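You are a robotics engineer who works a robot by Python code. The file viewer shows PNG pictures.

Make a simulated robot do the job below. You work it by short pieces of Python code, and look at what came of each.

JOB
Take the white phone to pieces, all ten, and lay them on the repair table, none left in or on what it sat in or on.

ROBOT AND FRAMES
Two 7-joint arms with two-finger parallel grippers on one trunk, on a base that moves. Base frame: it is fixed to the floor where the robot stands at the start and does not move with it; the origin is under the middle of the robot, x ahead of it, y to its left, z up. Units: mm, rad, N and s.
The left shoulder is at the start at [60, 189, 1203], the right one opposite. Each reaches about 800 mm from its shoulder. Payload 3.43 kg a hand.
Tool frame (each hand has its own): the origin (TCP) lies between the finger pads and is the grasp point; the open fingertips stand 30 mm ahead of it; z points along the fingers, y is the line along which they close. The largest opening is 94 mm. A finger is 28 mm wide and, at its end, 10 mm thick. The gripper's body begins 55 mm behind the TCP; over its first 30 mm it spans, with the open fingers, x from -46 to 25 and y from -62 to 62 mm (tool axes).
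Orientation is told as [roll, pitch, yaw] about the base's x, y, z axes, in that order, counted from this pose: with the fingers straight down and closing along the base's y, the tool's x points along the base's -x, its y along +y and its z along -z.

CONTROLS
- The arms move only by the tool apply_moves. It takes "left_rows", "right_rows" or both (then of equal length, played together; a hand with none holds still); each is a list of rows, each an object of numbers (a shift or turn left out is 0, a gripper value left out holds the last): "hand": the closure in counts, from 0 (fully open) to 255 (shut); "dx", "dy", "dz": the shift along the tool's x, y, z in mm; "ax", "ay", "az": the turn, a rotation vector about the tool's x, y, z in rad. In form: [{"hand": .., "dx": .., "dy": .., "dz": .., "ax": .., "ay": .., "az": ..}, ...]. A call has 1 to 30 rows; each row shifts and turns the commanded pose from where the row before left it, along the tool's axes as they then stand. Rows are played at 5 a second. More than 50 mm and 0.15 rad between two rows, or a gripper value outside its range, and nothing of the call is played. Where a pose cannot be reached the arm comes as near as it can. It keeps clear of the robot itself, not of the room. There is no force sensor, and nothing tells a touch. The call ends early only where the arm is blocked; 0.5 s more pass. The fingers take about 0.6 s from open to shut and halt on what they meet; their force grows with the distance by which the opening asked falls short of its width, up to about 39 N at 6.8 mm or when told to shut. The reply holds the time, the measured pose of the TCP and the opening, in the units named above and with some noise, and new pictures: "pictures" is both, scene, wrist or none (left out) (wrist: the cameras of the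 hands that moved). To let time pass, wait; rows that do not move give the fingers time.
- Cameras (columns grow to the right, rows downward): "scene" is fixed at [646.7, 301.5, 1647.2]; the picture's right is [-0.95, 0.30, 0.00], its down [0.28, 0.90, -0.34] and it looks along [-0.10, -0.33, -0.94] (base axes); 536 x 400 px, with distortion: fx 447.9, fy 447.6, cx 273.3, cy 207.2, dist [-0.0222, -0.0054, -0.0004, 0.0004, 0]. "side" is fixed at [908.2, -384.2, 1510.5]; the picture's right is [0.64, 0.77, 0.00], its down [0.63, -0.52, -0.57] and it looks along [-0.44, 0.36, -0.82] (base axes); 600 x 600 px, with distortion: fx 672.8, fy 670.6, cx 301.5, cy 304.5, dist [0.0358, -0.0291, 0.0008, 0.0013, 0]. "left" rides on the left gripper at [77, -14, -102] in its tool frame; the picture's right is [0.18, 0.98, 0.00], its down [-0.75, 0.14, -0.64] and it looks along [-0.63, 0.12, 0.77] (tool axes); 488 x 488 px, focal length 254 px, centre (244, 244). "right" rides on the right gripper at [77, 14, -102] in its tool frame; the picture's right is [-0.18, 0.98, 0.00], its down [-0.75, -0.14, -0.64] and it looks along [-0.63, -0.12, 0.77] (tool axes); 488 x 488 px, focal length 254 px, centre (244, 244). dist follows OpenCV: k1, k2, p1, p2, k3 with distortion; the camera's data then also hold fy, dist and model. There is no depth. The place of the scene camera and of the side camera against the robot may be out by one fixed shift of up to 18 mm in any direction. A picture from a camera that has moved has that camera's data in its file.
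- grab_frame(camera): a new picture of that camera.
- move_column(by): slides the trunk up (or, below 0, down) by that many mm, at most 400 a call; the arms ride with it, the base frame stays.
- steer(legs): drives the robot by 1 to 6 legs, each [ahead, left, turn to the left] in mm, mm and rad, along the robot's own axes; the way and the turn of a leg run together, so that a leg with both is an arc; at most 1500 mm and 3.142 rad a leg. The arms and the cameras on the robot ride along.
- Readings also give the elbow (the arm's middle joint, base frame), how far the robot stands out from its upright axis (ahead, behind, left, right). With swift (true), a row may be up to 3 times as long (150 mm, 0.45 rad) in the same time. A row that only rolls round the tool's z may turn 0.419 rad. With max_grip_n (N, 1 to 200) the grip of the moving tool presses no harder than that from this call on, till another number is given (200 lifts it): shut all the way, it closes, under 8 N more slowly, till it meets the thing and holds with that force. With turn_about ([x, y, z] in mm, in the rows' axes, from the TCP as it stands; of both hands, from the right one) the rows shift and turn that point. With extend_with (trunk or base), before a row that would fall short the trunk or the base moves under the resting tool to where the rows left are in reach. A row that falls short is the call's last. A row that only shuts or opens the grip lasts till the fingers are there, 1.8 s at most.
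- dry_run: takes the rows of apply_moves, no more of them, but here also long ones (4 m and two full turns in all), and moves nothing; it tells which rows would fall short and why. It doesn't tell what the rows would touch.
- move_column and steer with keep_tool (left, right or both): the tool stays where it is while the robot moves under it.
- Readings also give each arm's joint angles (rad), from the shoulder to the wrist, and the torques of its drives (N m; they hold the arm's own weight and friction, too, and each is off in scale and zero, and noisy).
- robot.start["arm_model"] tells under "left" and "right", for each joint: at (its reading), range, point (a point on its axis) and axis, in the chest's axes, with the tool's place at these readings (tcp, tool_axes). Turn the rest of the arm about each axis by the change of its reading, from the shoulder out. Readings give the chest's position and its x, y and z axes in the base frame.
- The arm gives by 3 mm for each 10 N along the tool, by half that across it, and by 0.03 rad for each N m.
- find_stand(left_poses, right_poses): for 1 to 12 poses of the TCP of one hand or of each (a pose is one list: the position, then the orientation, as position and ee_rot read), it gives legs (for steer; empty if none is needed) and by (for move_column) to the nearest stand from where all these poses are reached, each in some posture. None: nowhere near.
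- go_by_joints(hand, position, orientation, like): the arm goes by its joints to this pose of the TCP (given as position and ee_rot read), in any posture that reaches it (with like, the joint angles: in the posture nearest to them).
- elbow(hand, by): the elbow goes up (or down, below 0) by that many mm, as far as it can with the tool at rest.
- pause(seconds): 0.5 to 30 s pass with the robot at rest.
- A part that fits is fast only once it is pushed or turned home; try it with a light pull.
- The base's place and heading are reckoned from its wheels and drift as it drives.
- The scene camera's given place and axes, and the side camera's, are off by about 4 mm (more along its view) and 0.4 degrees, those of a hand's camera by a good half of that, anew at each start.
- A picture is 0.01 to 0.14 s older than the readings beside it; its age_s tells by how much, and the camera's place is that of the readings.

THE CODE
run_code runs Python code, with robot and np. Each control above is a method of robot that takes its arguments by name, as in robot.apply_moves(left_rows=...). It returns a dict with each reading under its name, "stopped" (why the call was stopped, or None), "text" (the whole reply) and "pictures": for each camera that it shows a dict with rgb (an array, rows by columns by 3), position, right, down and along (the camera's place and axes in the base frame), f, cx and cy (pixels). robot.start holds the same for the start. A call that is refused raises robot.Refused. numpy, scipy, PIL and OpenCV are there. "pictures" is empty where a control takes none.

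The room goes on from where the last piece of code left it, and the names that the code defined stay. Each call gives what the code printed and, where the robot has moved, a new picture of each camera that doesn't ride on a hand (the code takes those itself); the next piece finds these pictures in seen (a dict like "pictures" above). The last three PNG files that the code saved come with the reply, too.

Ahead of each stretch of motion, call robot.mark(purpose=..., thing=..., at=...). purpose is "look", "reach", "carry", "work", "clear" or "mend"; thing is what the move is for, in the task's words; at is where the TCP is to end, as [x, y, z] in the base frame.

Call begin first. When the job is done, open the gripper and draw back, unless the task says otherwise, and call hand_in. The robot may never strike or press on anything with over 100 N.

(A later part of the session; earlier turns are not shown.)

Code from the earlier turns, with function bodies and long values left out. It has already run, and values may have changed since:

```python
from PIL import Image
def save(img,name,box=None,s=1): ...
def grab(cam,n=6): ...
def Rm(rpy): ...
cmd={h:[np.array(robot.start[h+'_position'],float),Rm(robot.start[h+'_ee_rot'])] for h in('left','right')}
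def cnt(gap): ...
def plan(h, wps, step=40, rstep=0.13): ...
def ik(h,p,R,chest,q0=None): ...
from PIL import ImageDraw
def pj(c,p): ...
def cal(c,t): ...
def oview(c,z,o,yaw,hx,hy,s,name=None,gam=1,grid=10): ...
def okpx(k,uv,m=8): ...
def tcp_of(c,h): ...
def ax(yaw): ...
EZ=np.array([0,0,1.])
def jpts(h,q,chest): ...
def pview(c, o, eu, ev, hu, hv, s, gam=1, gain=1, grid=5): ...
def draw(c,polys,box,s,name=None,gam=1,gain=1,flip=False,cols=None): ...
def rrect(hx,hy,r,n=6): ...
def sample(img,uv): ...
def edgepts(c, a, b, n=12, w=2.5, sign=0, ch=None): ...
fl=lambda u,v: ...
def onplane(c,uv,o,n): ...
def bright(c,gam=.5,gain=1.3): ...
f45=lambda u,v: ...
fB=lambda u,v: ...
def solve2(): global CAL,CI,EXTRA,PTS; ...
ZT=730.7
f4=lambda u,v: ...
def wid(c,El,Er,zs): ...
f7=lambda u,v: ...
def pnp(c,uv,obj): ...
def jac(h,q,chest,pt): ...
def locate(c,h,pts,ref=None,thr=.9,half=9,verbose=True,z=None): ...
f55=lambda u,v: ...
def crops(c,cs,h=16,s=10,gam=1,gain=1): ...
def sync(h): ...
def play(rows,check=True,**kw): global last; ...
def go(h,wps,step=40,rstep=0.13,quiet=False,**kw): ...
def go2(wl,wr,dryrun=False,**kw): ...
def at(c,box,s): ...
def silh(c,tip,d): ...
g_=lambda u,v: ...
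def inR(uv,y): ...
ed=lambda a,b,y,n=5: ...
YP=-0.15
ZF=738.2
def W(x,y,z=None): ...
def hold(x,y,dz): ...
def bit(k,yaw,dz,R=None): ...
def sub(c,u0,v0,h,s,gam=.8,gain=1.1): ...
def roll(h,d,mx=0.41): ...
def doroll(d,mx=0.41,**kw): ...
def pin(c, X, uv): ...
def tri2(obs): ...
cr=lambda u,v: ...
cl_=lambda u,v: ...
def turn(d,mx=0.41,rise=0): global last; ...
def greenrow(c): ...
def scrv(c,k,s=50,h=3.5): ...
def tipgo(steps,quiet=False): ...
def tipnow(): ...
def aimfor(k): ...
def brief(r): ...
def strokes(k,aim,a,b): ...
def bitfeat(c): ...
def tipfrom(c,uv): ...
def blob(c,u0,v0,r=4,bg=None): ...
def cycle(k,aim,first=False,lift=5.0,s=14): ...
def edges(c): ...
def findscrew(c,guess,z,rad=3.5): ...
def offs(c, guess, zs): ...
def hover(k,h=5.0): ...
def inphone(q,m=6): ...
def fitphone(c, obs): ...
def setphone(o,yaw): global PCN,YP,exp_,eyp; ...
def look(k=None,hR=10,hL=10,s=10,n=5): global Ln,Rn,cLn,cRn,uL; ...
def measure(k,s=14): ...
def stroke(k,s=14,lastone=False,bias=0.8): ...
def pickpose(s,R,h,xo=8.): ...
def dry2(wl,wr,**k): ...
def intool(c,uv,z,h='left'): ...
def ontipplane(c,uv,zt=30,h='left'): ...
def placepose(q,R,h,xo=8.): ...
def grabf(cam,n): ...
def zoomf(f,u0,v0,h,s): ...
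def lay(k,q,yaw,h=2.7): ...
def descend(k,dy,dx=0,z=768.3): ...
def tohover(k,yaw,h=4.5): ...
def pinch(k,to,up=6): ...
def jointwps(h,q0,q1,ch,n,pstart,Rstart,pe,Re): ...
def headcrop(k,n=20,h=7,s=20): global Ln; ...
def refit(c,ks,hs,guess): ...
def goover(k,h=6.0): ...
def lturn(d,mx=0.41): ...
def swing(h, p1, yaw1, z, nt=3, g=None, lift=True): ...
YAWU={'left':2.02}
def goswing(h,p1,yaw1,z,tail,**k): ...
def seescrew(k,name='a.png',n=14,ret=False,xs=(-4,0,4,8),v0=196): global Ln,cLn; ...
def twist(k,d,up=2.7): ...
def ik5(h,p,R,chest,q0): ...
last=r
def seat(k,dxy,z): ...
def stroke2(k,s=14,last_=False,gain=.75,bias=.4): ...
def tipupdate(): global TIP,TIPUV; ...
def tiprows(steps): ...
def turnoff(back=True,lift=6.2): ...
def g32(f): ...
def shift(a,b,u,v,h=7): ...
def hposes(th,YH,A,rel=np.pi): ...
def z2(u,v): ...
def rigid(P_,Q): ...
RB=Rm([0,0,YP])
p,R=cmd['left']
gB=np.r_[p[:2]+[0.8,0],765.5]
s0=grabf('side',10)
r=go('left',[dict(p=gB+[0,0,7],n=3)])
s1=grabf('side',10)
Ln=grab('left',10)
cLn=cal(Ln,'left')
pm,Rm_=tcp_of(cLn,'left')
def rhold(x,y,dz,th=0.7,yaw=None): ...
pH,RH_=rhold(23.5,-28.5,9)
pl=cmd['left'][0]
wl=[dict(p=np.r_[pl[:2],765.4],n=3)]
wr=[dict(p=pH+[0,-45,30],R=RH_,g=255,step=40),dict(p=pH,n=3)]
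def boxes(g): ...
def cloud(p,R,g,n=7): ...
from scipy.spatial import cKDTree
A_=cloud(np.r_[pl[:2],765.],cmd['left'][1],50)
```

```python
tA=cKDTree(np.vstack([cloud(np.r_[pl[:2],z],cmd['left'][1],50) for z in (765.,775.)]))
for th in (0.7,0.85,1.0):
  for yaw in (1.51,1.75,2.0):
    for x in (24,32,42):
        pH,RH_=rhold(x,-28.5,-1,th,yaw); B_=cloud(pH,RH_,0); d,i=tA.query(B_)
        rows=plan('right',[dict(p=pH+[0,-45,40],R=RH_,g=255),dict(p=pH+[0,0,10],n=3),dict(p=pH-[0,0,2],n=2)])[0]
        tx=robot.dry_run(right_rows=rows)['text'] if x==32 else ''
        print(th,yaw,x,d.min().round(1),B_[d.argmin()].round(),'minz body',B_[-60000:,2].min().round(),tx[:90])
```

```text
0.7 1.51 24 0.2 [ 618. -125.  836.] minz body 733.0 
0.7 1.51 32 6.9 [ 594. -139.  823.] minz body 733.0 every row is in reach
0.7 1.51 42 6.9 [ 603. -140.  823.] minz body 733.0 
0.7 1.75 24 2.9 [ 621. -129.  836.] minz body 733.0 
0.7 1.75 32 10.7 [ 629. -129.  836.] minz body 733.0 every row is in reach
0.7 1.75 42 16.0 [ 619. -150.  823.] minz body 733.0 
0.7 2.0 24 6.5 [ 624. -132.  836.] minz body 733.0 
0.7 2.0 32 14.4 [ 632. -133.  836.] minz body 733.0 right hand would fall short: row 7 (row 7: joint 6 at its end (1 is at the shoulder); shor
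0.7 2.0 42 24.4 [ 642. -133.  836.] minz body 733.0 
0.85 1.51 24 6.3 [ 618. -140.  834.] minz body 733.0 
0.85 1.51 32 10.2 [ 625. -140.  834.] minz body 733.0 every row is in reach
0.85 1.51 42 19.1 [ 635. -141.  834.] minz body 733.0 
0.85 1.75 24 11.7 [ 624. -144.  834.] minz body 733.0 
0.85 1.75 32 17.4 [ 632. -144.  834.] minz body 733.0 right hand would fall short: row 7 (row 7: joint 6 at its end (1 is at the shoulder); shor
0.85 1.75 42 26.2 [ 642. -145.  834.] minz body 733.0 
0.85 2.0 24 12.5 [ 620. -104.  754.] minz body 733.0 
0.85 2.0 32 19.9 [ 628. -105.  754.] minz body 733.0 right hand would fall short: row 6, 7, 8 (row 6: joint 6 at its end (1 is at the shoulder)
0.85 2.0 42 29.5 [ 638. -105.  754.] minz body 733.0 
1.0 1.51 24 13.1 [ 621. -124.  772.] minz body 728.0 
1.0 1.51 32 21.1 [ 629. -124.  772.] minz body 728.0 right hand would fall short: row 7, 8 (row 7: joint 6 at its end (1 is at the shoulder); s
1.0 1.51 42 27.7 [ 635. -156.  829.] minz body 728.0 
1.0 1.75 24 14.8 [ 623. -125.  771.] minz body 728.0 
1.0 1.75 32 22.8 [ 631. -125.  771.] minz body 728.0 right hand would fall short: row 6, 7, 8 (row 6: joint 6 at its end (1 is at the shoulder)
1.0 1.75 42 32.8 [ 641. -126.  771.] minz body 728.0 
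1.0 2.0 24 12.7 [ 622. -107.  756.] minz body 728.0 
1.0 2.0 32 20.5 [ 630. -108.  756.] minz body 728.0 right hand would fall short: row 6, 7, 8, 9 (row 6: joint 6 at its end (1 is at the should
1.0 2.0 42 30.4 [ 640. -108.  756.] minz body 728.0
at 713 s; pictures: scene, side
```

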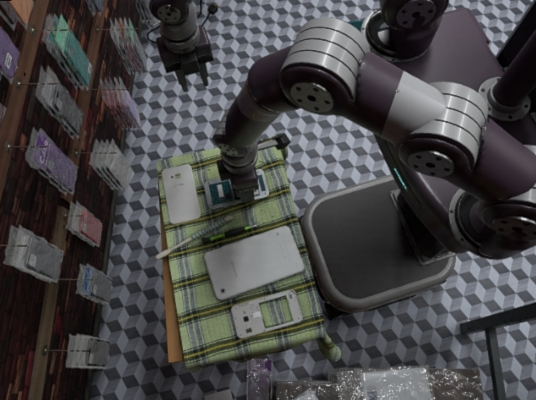

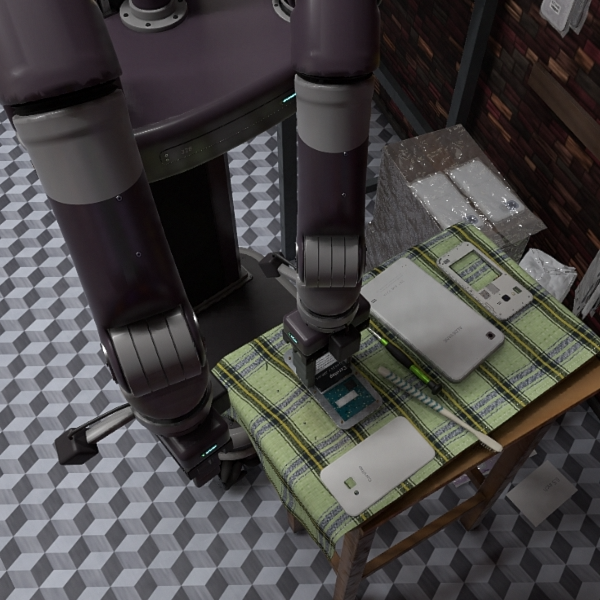

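```python
HP=(33,-27.5); pH,RH_=rhold(*HP,8,0.8,1.65); pHd=rhold(*HP,-3,0.8,1.65)[0]
print(tA.query(cloud(pH,RH_,0))[0].min(),tA.query(cloud(pHd,RH_,0))[0].min())
wl=[dict(p=np.r_[pl[:2],765.4],n=3)]
wr=[dict(p=pH+[5,-45,30],R=RH_,g=255,step=40),dict(p=pH,n=3)]
go2(wl,wr+[dict(p=pHd,n=2)],dryrun=True)
robot.mark(purpose="reach",thing="screen half of the white phone, to hold it down",at=[float(v) for v in pHd])
r=go2(wl,wr,max_grip_n=25); print(r['right_joint angles'])
Ln=grab('left',8); cLn=cal(Ln,'left'); Rn=grab('right',8); cRn=cal(Rn,'right'); print(tcp_of(cRn,'right')[0])
save(np.hstack([bright(Ln,.7,1.2),bright(Rn,.7,1.2)]),'b.png'); save(zoomf(grabf('right',10),244,170,70,7),'a.png')
```

```text
12.169006354169662 12.126178173358543
12 every row is in reach
left pos [596.9, -83.8, 765.4] rot [0.003, 0.0, -0.061] gap 50.1 | cmd [595.8 -82.3 765.4] [ 0.     0.    -0.058] 255 | tq [-0.1, -17.17, -9.41, -2.14, -0.06, -0.05, -0.04]
right pos [646.2, -126.9, 775.3] rot [0.005, -0.803, 1.641] gap 0.1 | cmd [ 646.9 -128.1  772.6] [ 0.   -0.8   1.65] 255 | tq [0.84, -14.44, -6.61, -2.57, 0.07, 0.8, -0.09]
t 716.0 stopped None
[0.215, 1.145, 0.253, 1.501, 1.084, 0.895, -2.838]
[ 646.12604774 -126.52273548  775.28023453]
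at 716 s; pictures: scene, side, b.png, a.png
```

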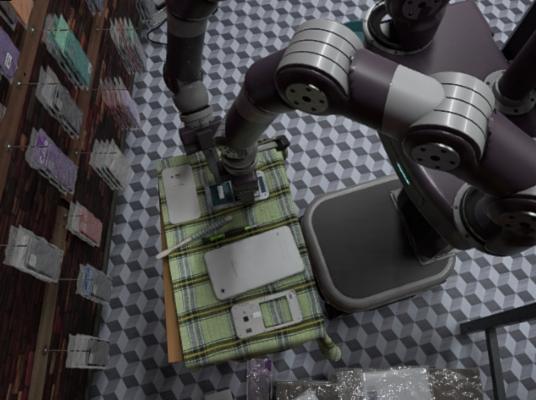

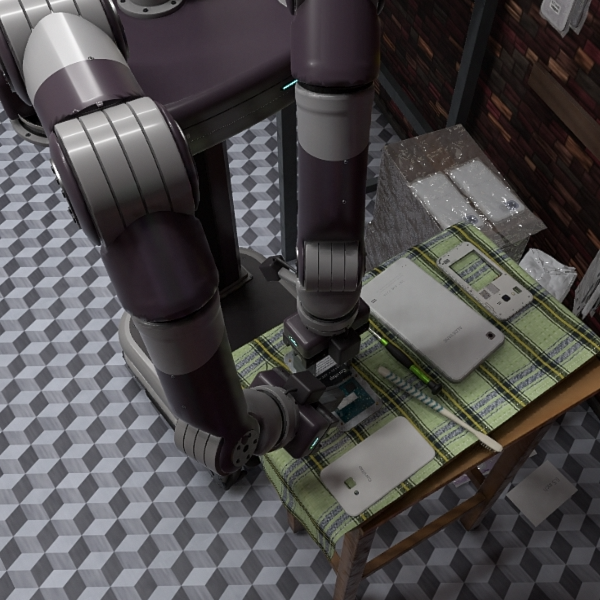

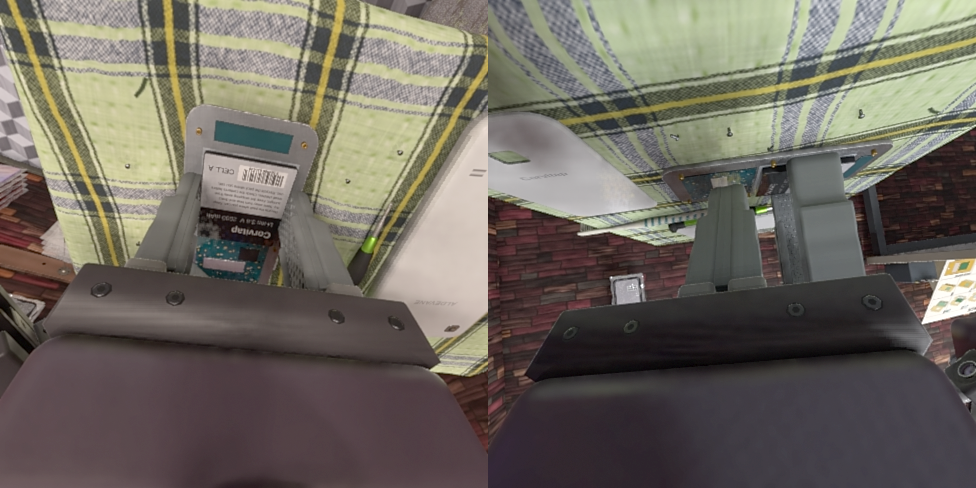

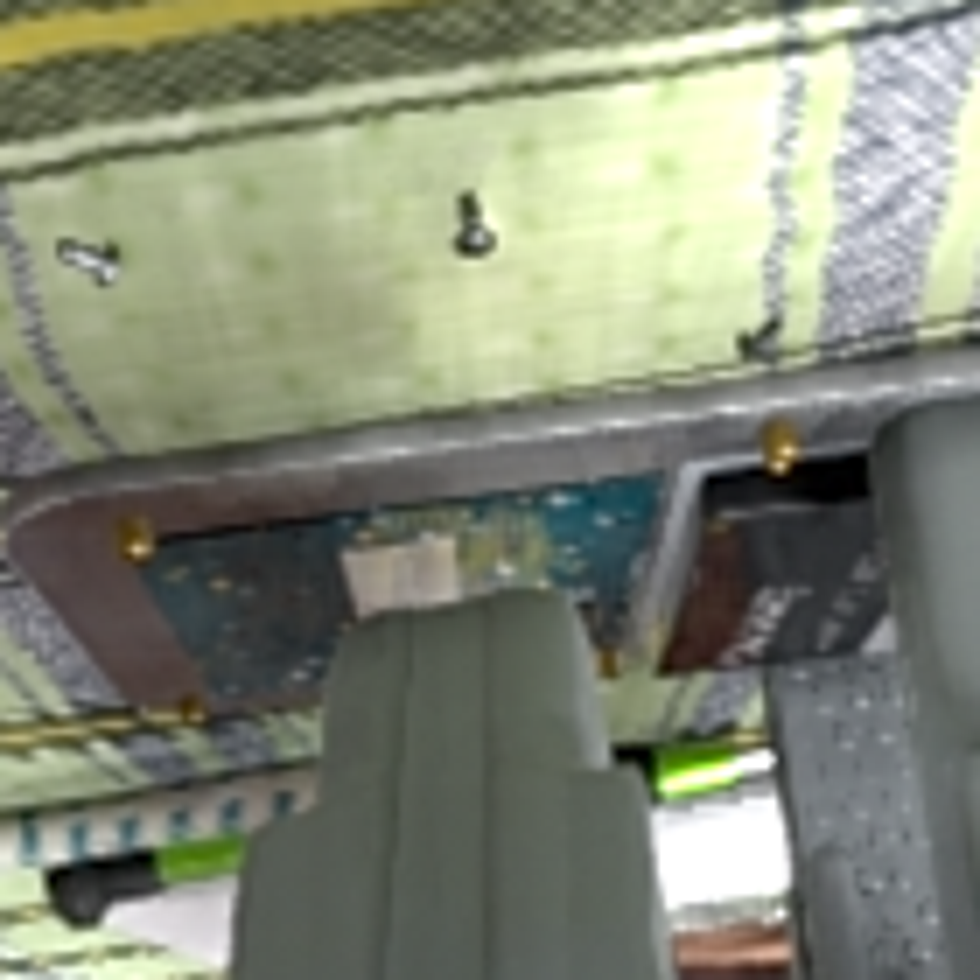

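```python
pr_,Rr_=tcp_of(cRn,'right'); f=grabf('right',10)
im=Image.fromarray(zoomf(f,244,170,50,10)); d=ImageDraw.Draw(im)
for y in (-10,0,10):
    e=pr_+Rr_@[14,y,30]
    for q,col in ((e,(0,255,0)),(np.r_[e[:2],ZT+3],(255,0,0))):
        a=pj(cRn,q)[0]; X,Y=(a-[194,120]+.5)*10; d.ellipse([X-3,Y-3,X+3,Y+3],fill=col)
for x in range(0,61,10):
    a=pj(cRn,W(x,-34.5,ZT+3))[0]; X,Y=(a-[194,120]+.5)*10; d.ellipse([X-3,Y-3,X+3,Y+3],fill=(0,0,255))
im.save('a.png'); print(e)
```

```text
[ 635.16067031 -115.36634362  744.43715721]
at 716 s; pictures: a.png
```

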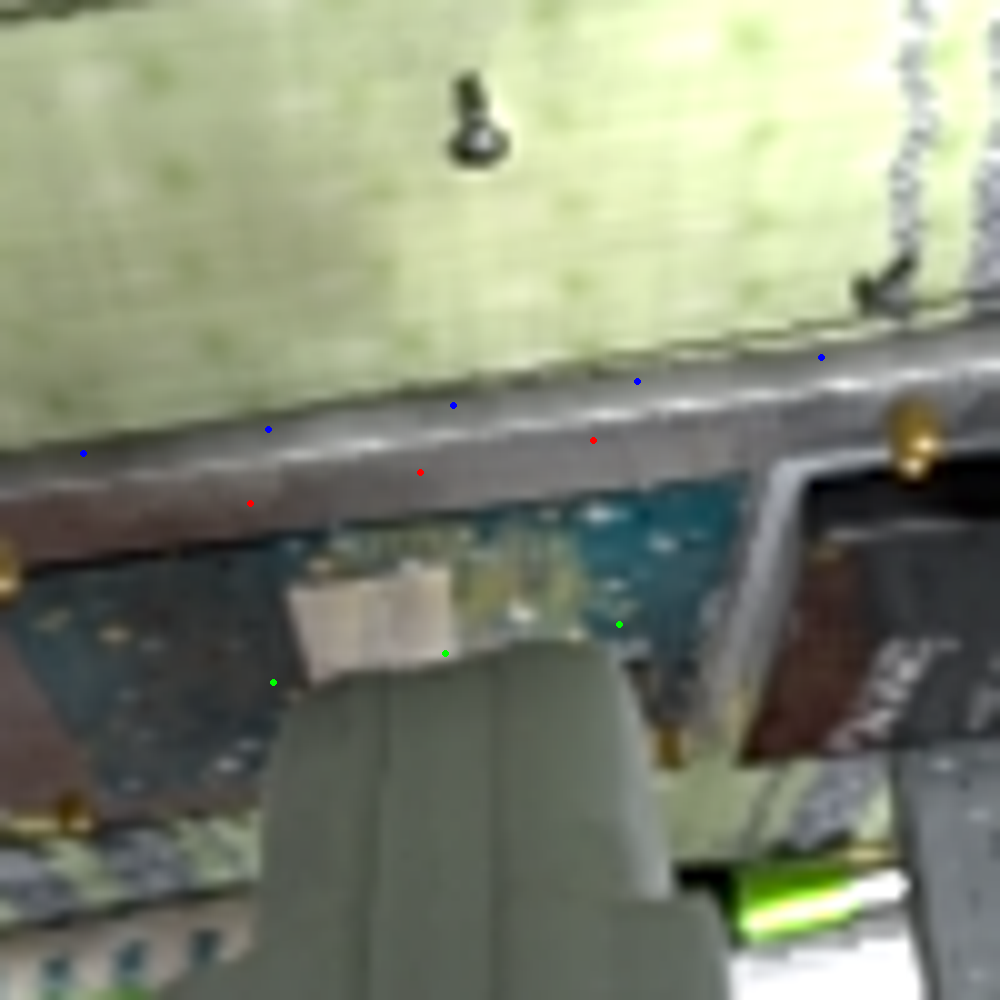

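```python
robot.mark(purpose="work",thing="hold the screen half down",at=[float(v) for v in pH-[0,0,12.5]])
r=go('right',[dict(p=pH-[0,0,7]),dict(p=pH-[0,0,12.5],n=3)])
save(zoomf(grabf('right',10),244,170,70,7),'a.png')
```

```text
right pos [647.5, -128.9, 763.8] rot [0.003, -0.806, 1.645] gap 0.1 | cmd [ 646.9 -128.1  760.1] [ 0.   -0.8   1.65] 255 | tq [0.98, -11.71, -5.41, -2.04, -0.22, -0.66, 0.01]
t 717.0 stopped None
at 717 s; pictures: scene, side, a.png
```

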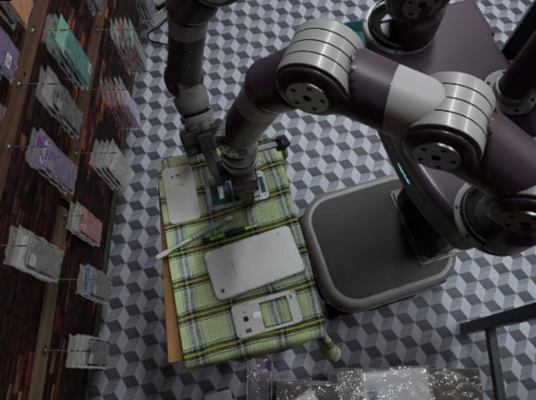

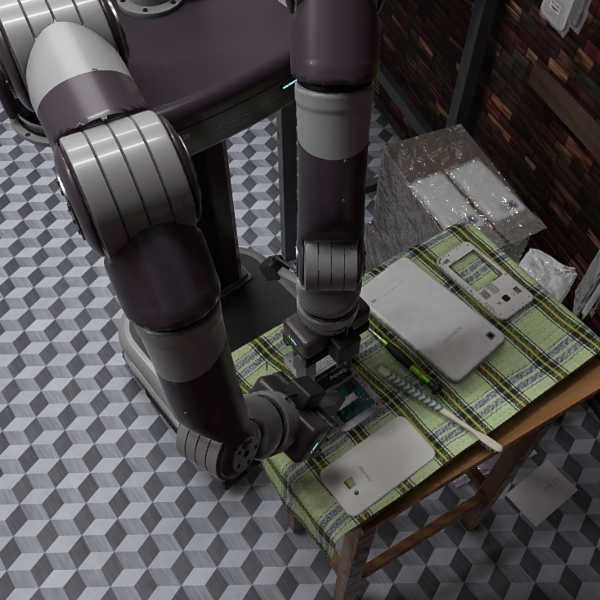

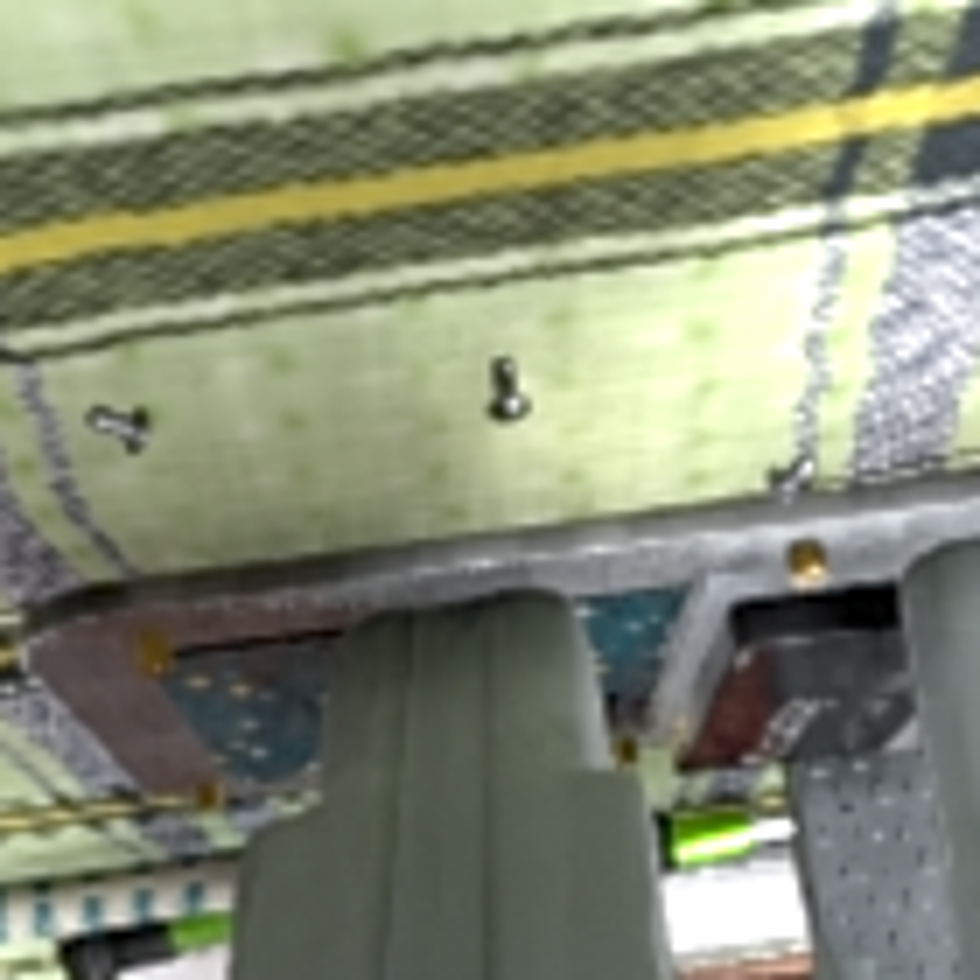

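```python
pl=cmd['left'][0]; pr=cmd['right'][0]
robot.mark(purpose="work",thing="pull the battery out of the screen half",at=[float(v) for v in pl+[0,0,6]])
r=go2([dict(n=1),dict(p=pl+[0,0,6],n=5)],[dict(p=pr-[0,0,1.5],n=2)])
save(zoomf(grabf('right',10),290,170,70,7),'a.png'); Ln=grab('left',8); cLn=cal(Ln,'left'); pm,_=tcp_of(cLn,'left')
oview(cLn,ZF+5,pm[:2],YP,60,55,8,'b.png',gam=.8)
```

```text
left pos [597.4, -84.7, 772.5] rot [0.001, -0.002, -0.061] gap 50.1 | cmd [595.8 -82.3 771.4] [ 0.     0.    -0.058] 255 | tq [-0.05, -16.69, -9.18, -2.41, -0.09, -0.08, 0.01]
right pos [647.9, -129.2, 763.7] rot [0.0, -0.81, 1.641] gap 0.1 | cmd [ 646.9 -128.1  758.6] [ 0.   -0.8   1.65] 255 | tq [0.44, -10.33, -3.99, -1.4, -0.35, -1.29, -0.01]
t 718.7 stopped None
at 719 s; pictures: scene, side, a.png, b.png
```

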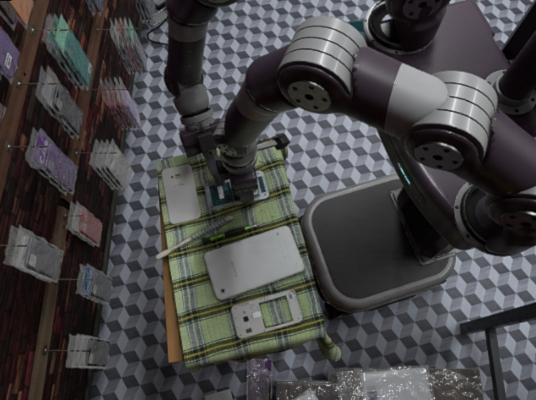

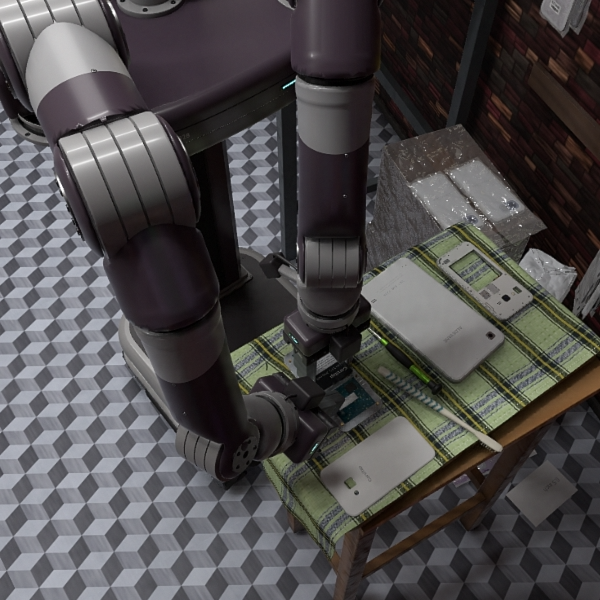

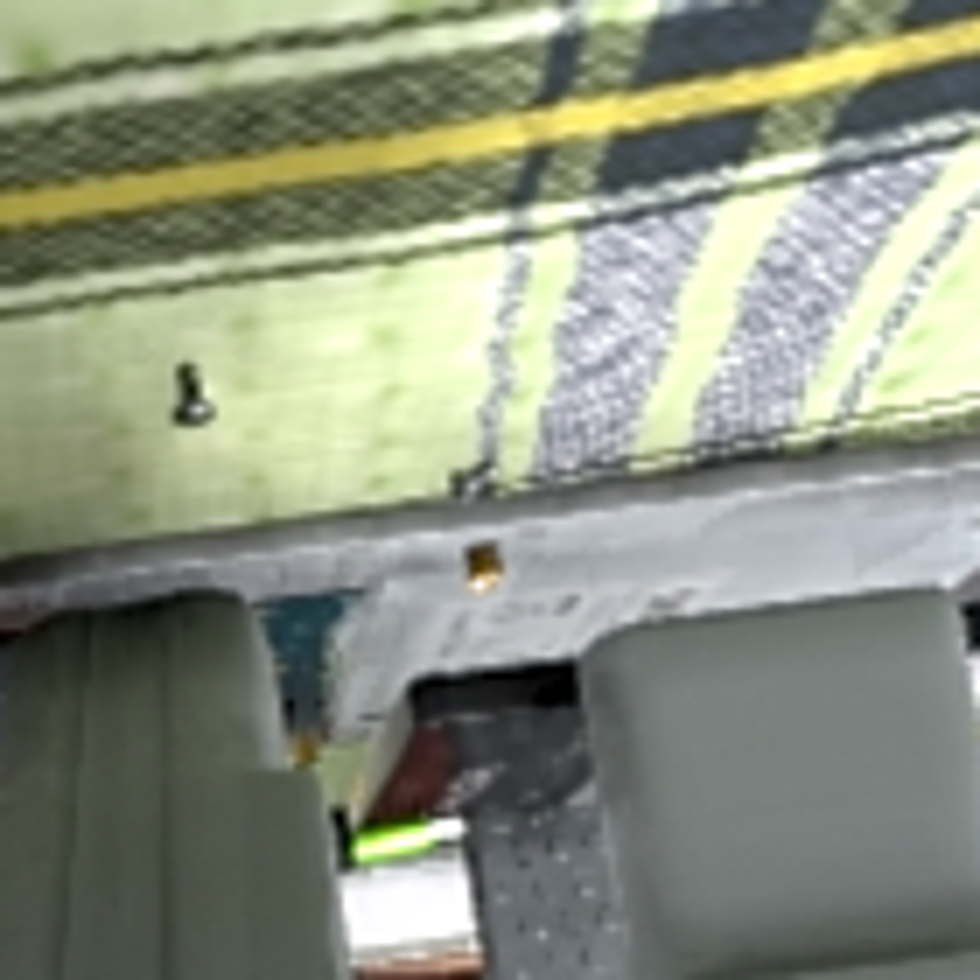

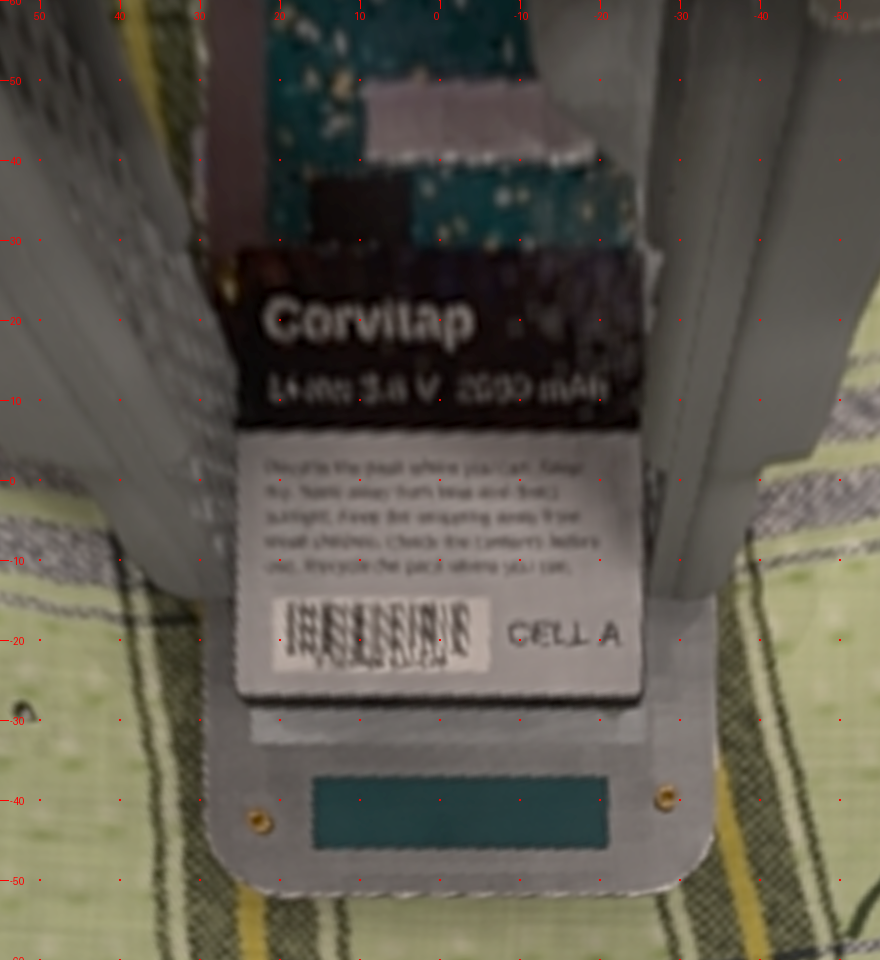

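```python
pl=cmd['left'][0]; pr=cmd['right'][0]; pB=np.array([749.,181.,763.])
wl=[dict(n=1),dict(p=pl+[0,3,14],n=1),dict(p=pl+[6,32,28]),dict(p=pB+[-14,-24,34],step=42),dict(p=pB+[0,0,18]),dict(p=pB+[0,0,6],n=1)]
wr=[dict(p=pr+[0,-2,14],n=2),dict(p=pr+[0,-35,40]),dict(p=[620,-310,885],R=Rm([0,0,1.59]),g=cnt(60),step=35)]
go2(wl,wr,dryrun=True)
robot.mark(purpose="carry",thing="battery of the white phone",at=[float(v) for v in pB])
r=go2(wl,wr); print(r['left_joint angles'])
Ln=grab('left',10); cLn=cal(Ln,'left'); save(bright(Ln,.7,1.2),'b.png'); pm,Rm_=tcp_of(cLn,'left'); print(pm)
oview(cLn,ZT,pm[:2],YP,90,80,5,'a.png',gam=.8)
```

```text
11 every row is in reach
left pos [750.0, 179.8, 767.5] rot [0.0, -0.003, -0.063] gap 50.1 | cmd [749. 181. 769.] [ 0.     0.    -0.058] 255 | tq [-0.22, -17.86, -10.31, -3.25, -0.16, 0.0, 0.03]
right pos [618.7, -309.5, 887.2] rot [0.0, -0.003, 1.585] gap 60.7 | cmd [ 620. -310.  885.] [0.   0.   1.59] 92 | tq [0.39, -11.93, -7.21, -3.77, 0.1, 0.01, -0.15]
t 721.3 stopped None
[-0.019, 1.23, 0.042, 1.283, 0.003, 0.581, -0.049]
[750.61740777 178.84929987 767.07654093]
at 721 s; pictures: scene, side, b.png, a.png
```

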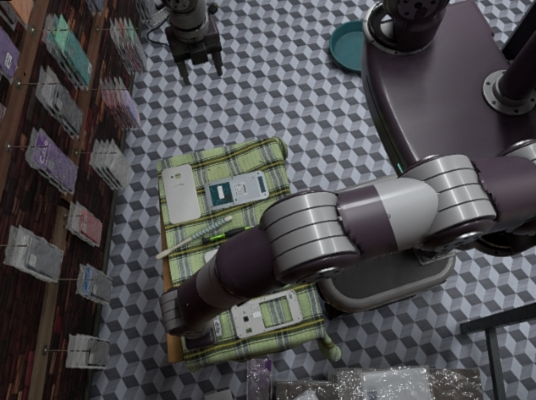

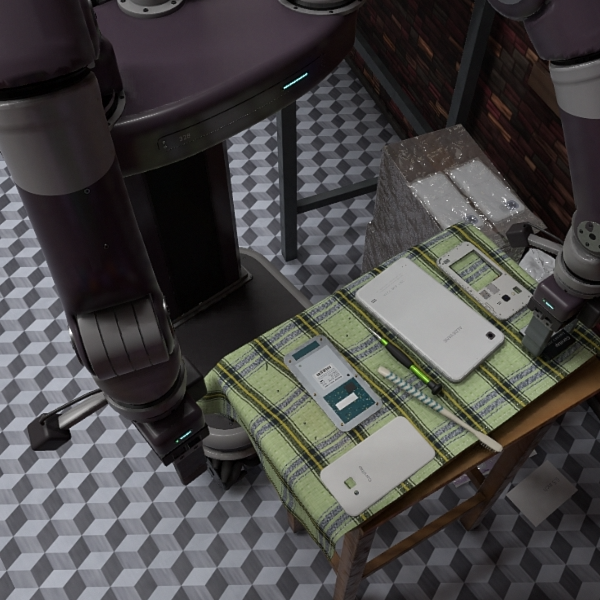

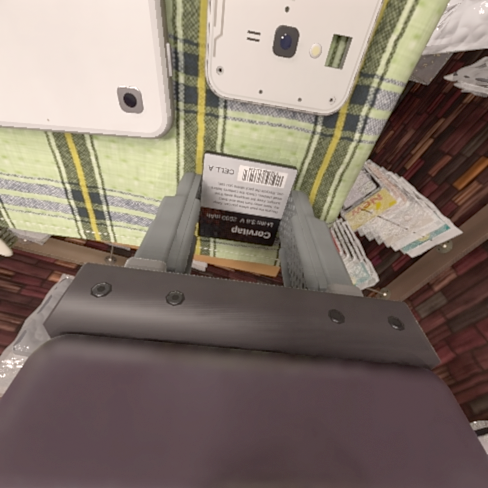

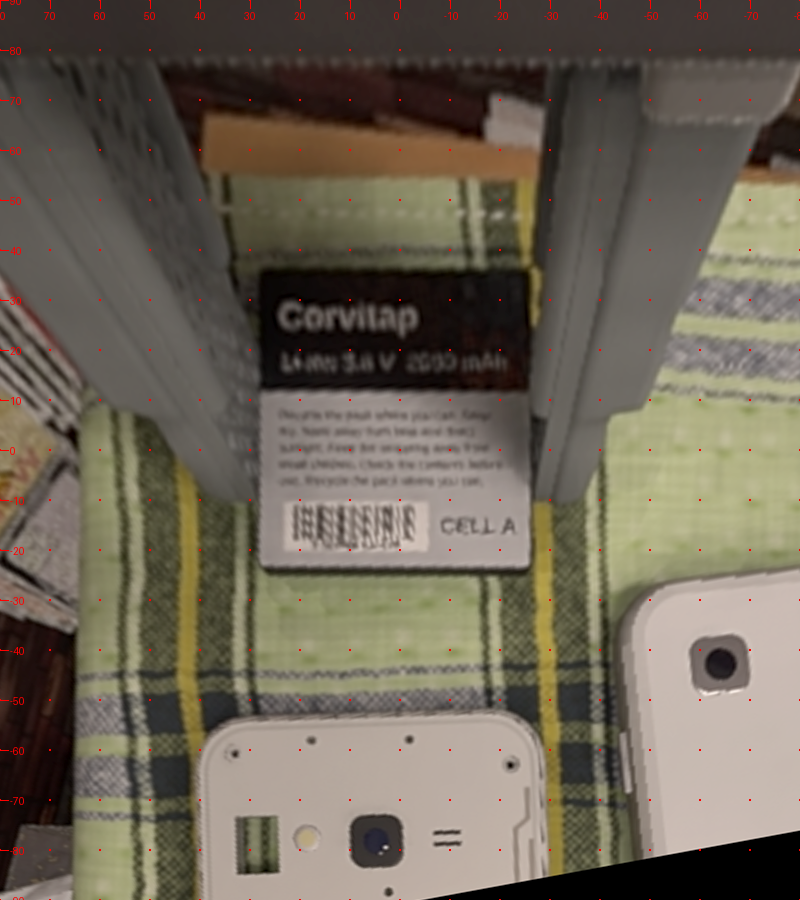

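```python
r=go('left',[dict(p=[749,181,763.0],n=3)])
robot.mark(purpose="clear",thing="battery of the white phone",at=[620.,310.,890.])
r=go('left',[dict(g=cnt(60),n=3)]); assert r['left_finger_gap']>56
p,R=cmd['left']
r=go('left',[dict(p=p+[0,0,25],n=2),dict(p=p+[-25,25,75],g=cnt(70)),dict(p=[620,320,890],g=cnt(80))])
cS=cal(grab('side',14),'side'); cC=cal(grab('scene',14),'scene')
save(oview(cS,ZT,[655,20],0,170,260,2.6,None,gam=.8,grid=20),'a.png'); save(oview(cC,ZT,[655,20],0,170,260,2.2,None,gam=.7,grid=20),'b.png')
save(zoomf(grabf('side',16),325,385,65,8),'c.png')
```

```text
left pos [752.0, 181.3, 761.4] rot [0.0, -0.003, -0.063] gap 50.1 | cmd [749. 181. 763.] [ 0.     0.    -0.058] 255 | tq [0.04, -18.79, -10.27, -2.85, -0.06, -0.14, 0.0]
t 722.2 stopped None
left pos [752.0, 181.3, 761.6] rot [0.0, -0.001, -0.063] gap 60.2 | cmd [749. 181. 763.] [ 0.     0.    -0.058] 92 | tq [0.04, -18.24, -10.06, -2.9, -0.04, -0.04, -0.04]
t 723.2 stopped None
left pos [620.9, 320.8, 886.3] rot [-0.007, 0.001, -0.067] gap 80.2 | cmd [620. 320. 890.] [ 0.     0.    -0.058] 38 | tq [-0.23, -13.77, -8.72, -2.61, -0.16, -0.03, 0.01]
t 725.7 stopped None
at 726 s; pictures: scene, side, a.png, b.png, c.png
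```

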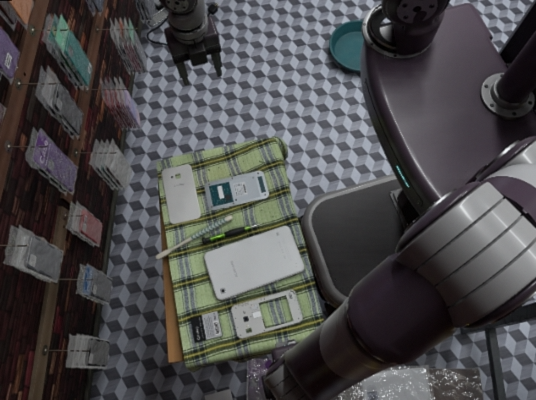

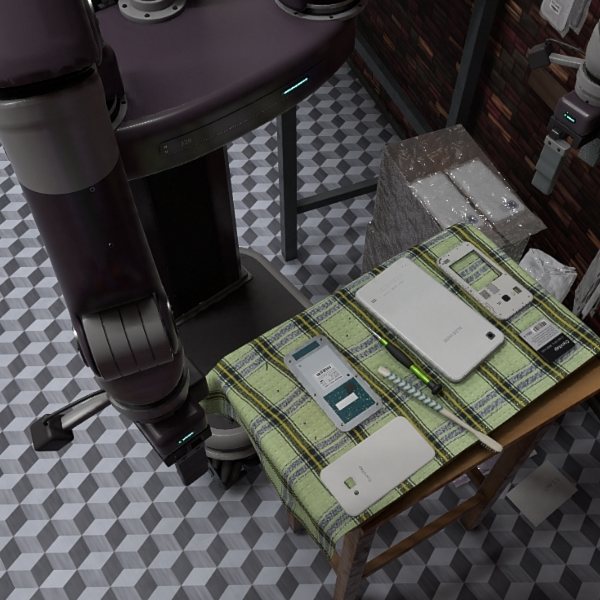

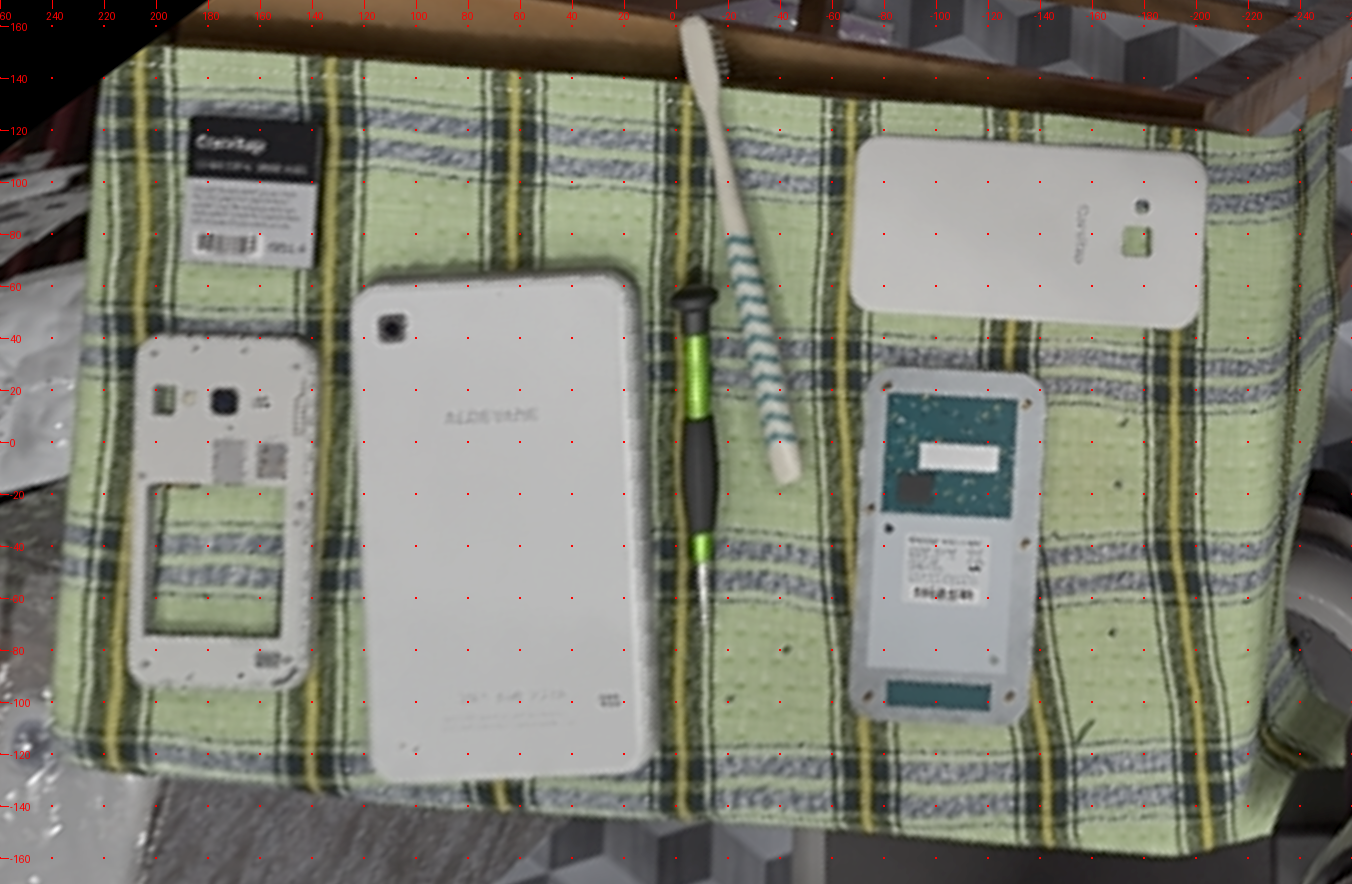

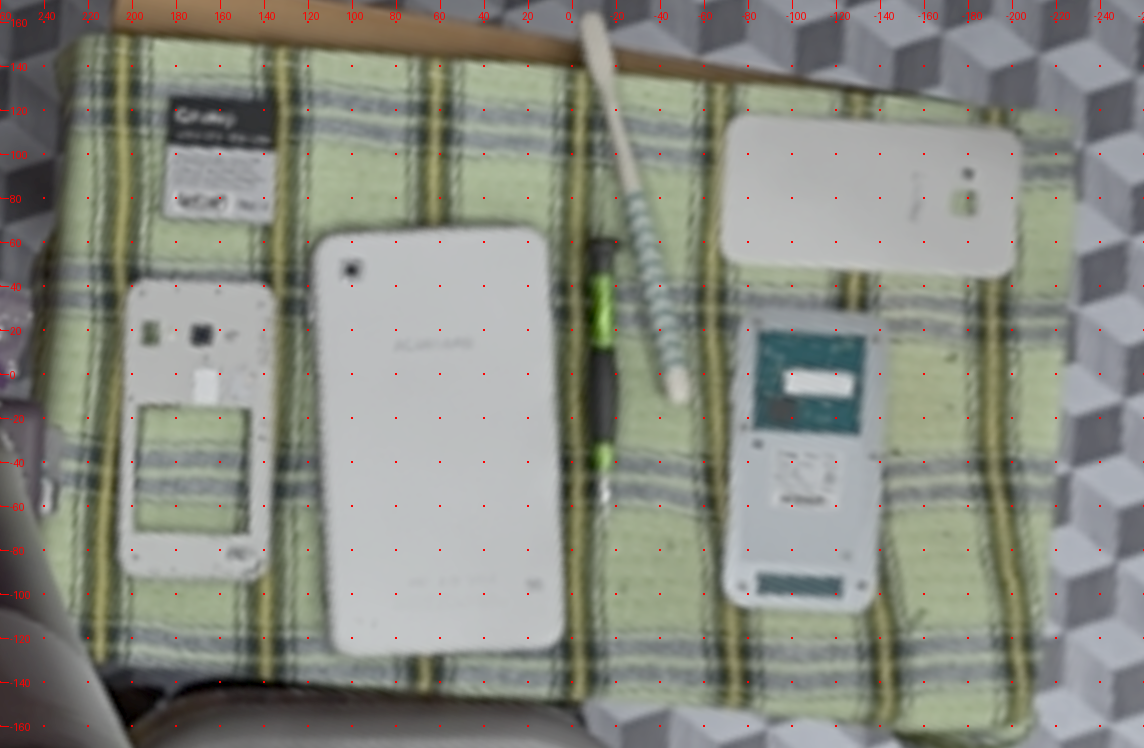

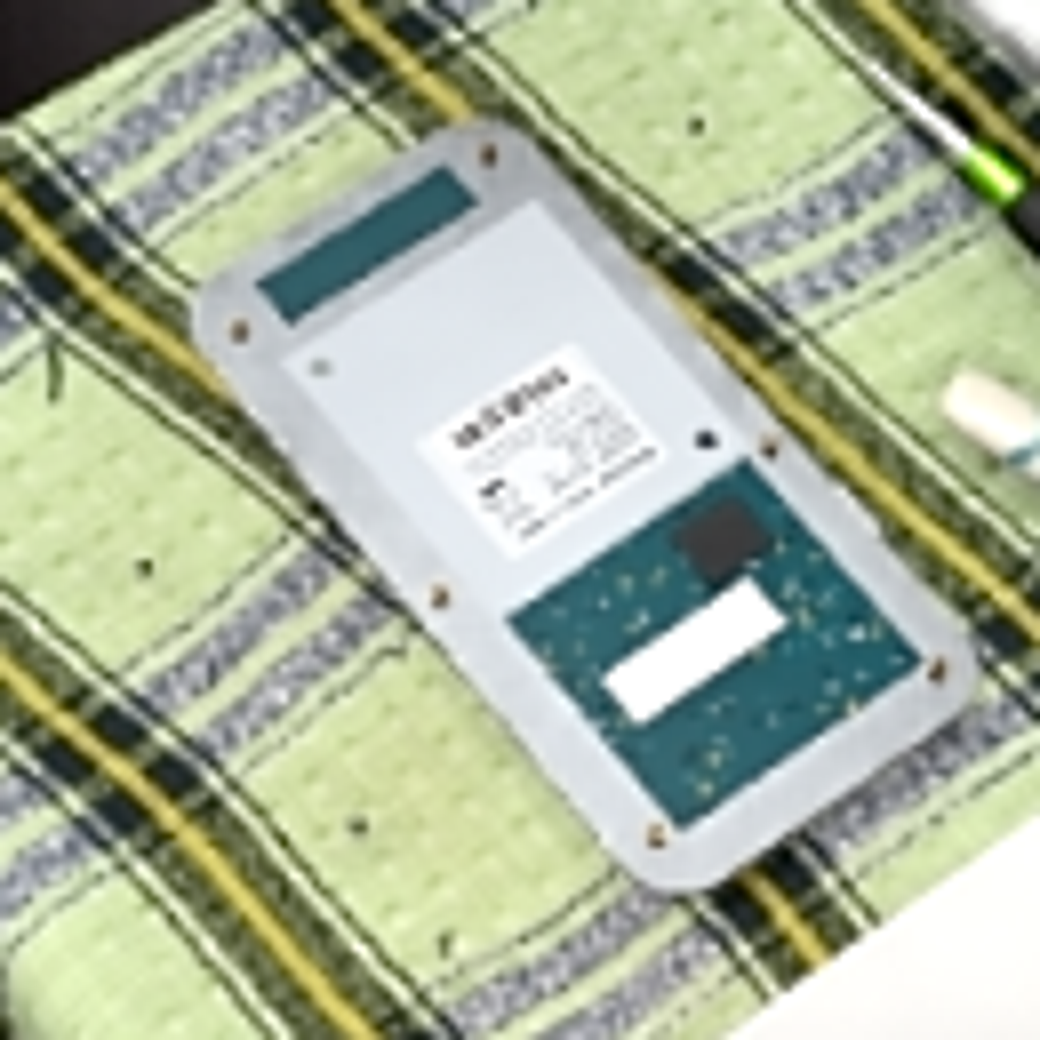

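```python
fs=grabf('side',40); fc=grabf('scene',40); fr=grabf('right',30); fl=grabf('left',20)
Rn=grab('right',4); cRn=cal(Rn,'right'); Ln=grab('left',4); cLn=cal(Ln,'left')
q=W(-15,0,ZT+3)
us=pj(cS,q)[0].round().astype(int); uc=pj(cC,q)[0].round().astype(int); ur=pj(cRn,q)[0].round().astype(int); print(us,uc,ur,pj(cLn,q))
save(zoomf(fs,*us,36,14),'a.png'); save(zoomf(fc,*uc,26,18),'b.png')
save(np.hstack([bright(Rn,.7,1.2),bright(Ln,.7,1.2)]),'c.png')
```

```text
[323 372] [243 187] [281 286] [[-250.54649896   48.51688843]]
at 726 s; pictures: a.png, b.png, c.png
```

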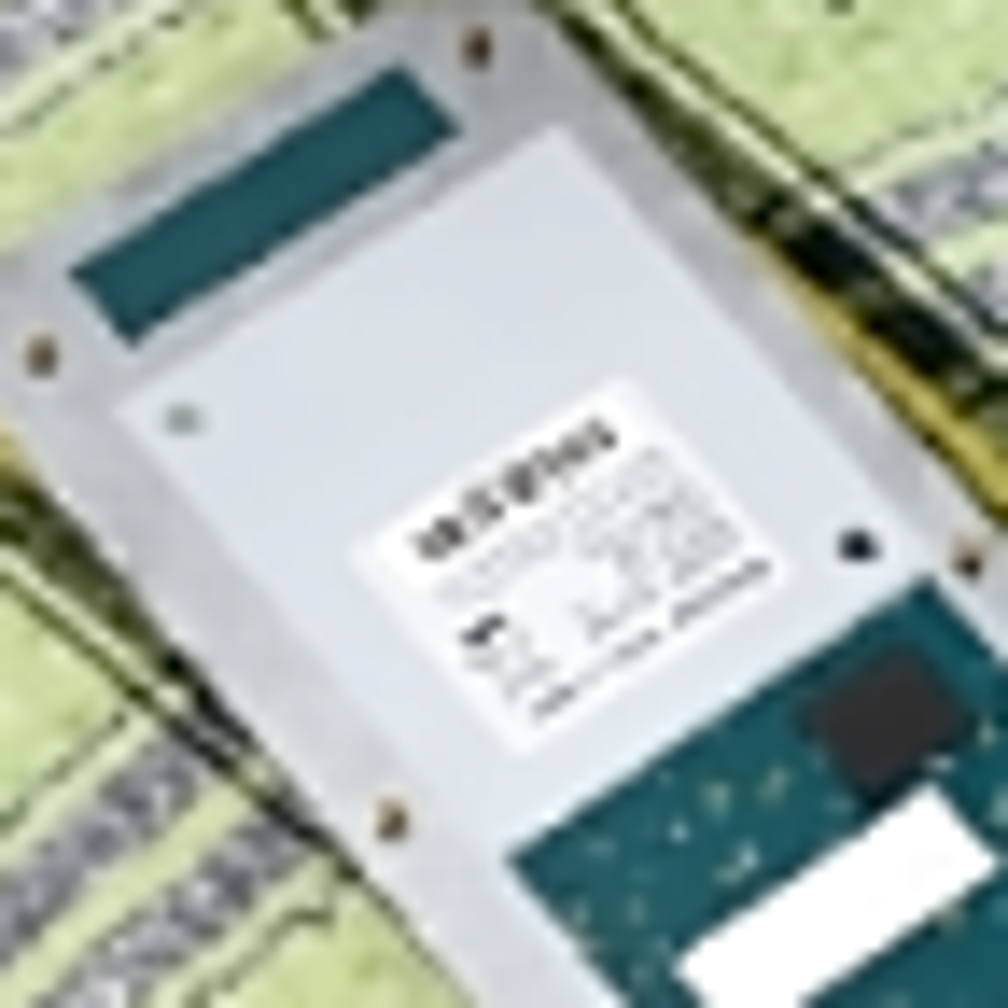

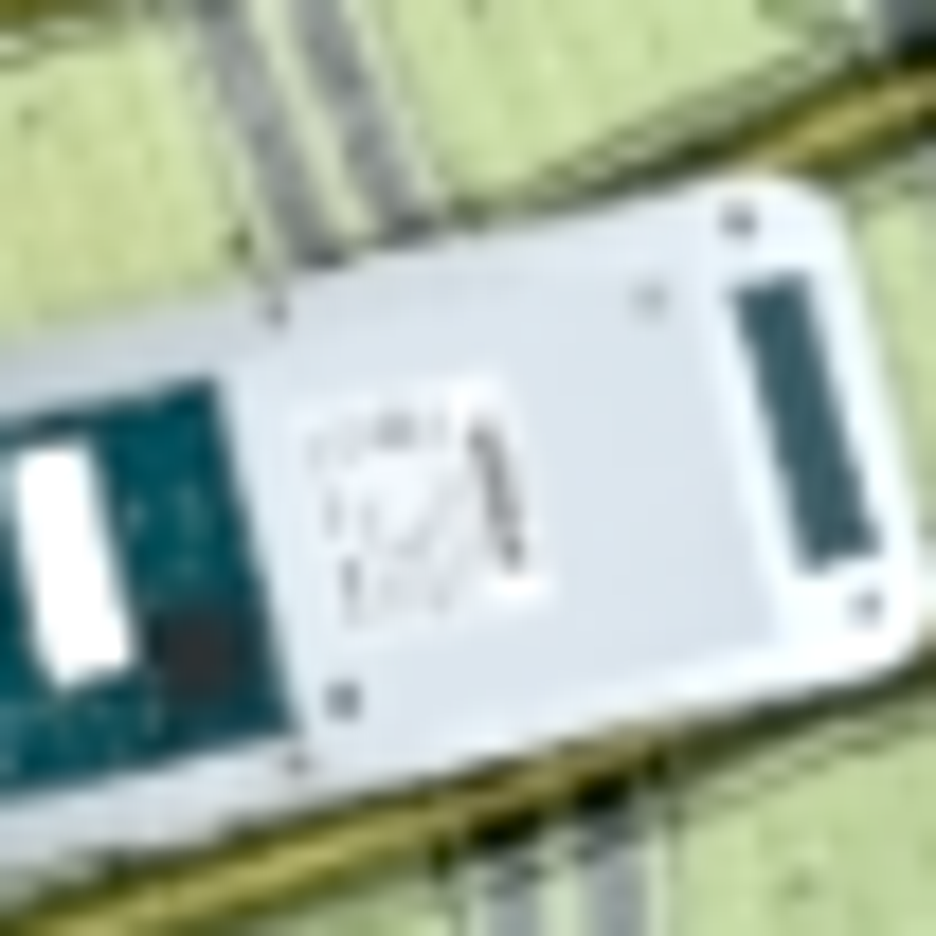

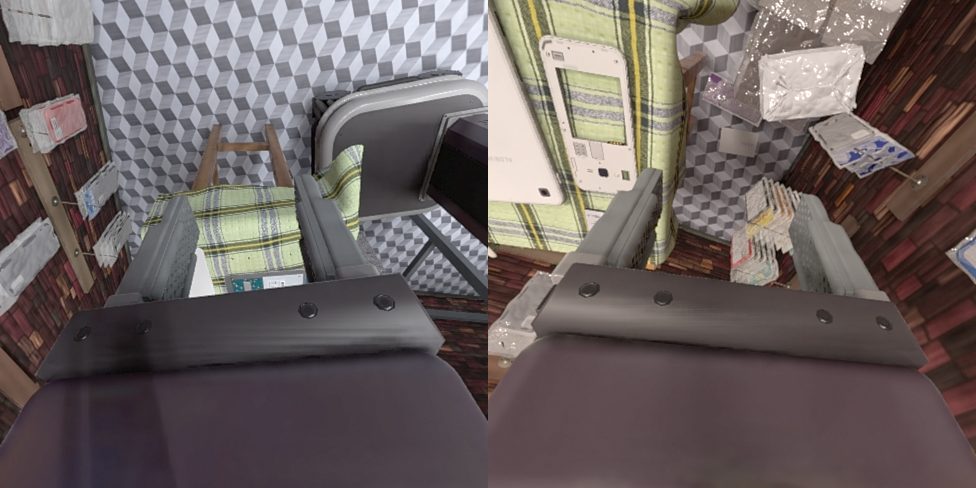

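```python
a=np.asarray(fs['rgb'] if isinstance(fs,dict) else fs,float); g=a.mean(2)
def dark(u,v,r=3):
    u=int(round(u));v=int(round(v)); w=g[v-r:v+r+1,u-r:u+r+1]; b=np.median(np.r_[w[0],w[-1],w[:,0],w[:,-1]]); return round(float((1-w/b)[1:-1,1:-1].sum()),2),round(float(w.min()/b),2)
print('dark dot',dark(287+857/14-.5,336+546/14-.5),'grey dot',dark(287+183/14-.5,336+420/14-.5))
S={1:(556,-2),2:(582,-149),3:(574,-24),4:(619,-126),5:(638,-152),6:(662,-153)}
tiles=[]
for k,q in S.items():
    uv=pj(cS,np.r_[q,ZT+2])[0]; b=blob(cS,*uv,4); print(k,onplane(cS,[b],np.array([0,0,ZT+2]),EZ)[0].round(1),dark(*b,2))
    tiles.append(zoomf(fs,*uv.round().astype(int),10,16))
save(np.vstack([np.hstack(tiles[:3]),np.hstack(tiles[3:])]),'a.png')
uv=pj(cRn,np.array([620,-140,ZT]))[0].round().astype(int); save(zoomf(fr,uv[0],uv[1],45,11),'b.png')
st=robot.start['pictures']['side']; save(np.hstack([zoomf(st['rgb'].astype(np.float32),410,360,120,3),zoomf(fs,410,360,120,3)]),'c.png')
```

```text
dark dot (3.43, 0.24) grey dot (1.42, 0.73)
1 [557.3  -2.  732.7] (1.62, 0.48)
2 [ 582.4 -148.4  732.7] (1.74, 0.36)
3 [576.1 -23.6 732.7] (1.81, 0.4)
4 [ 618.7 -125.5  732.7] (0.56, 0.48)
5 [ 639.3 -150.7  732.7] (2.43, 0.45)
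6 [ 662.8 -152.8  732.7] (1.97, 0.47)
at 726 s; pictures: a.png, b.png, c.png
```

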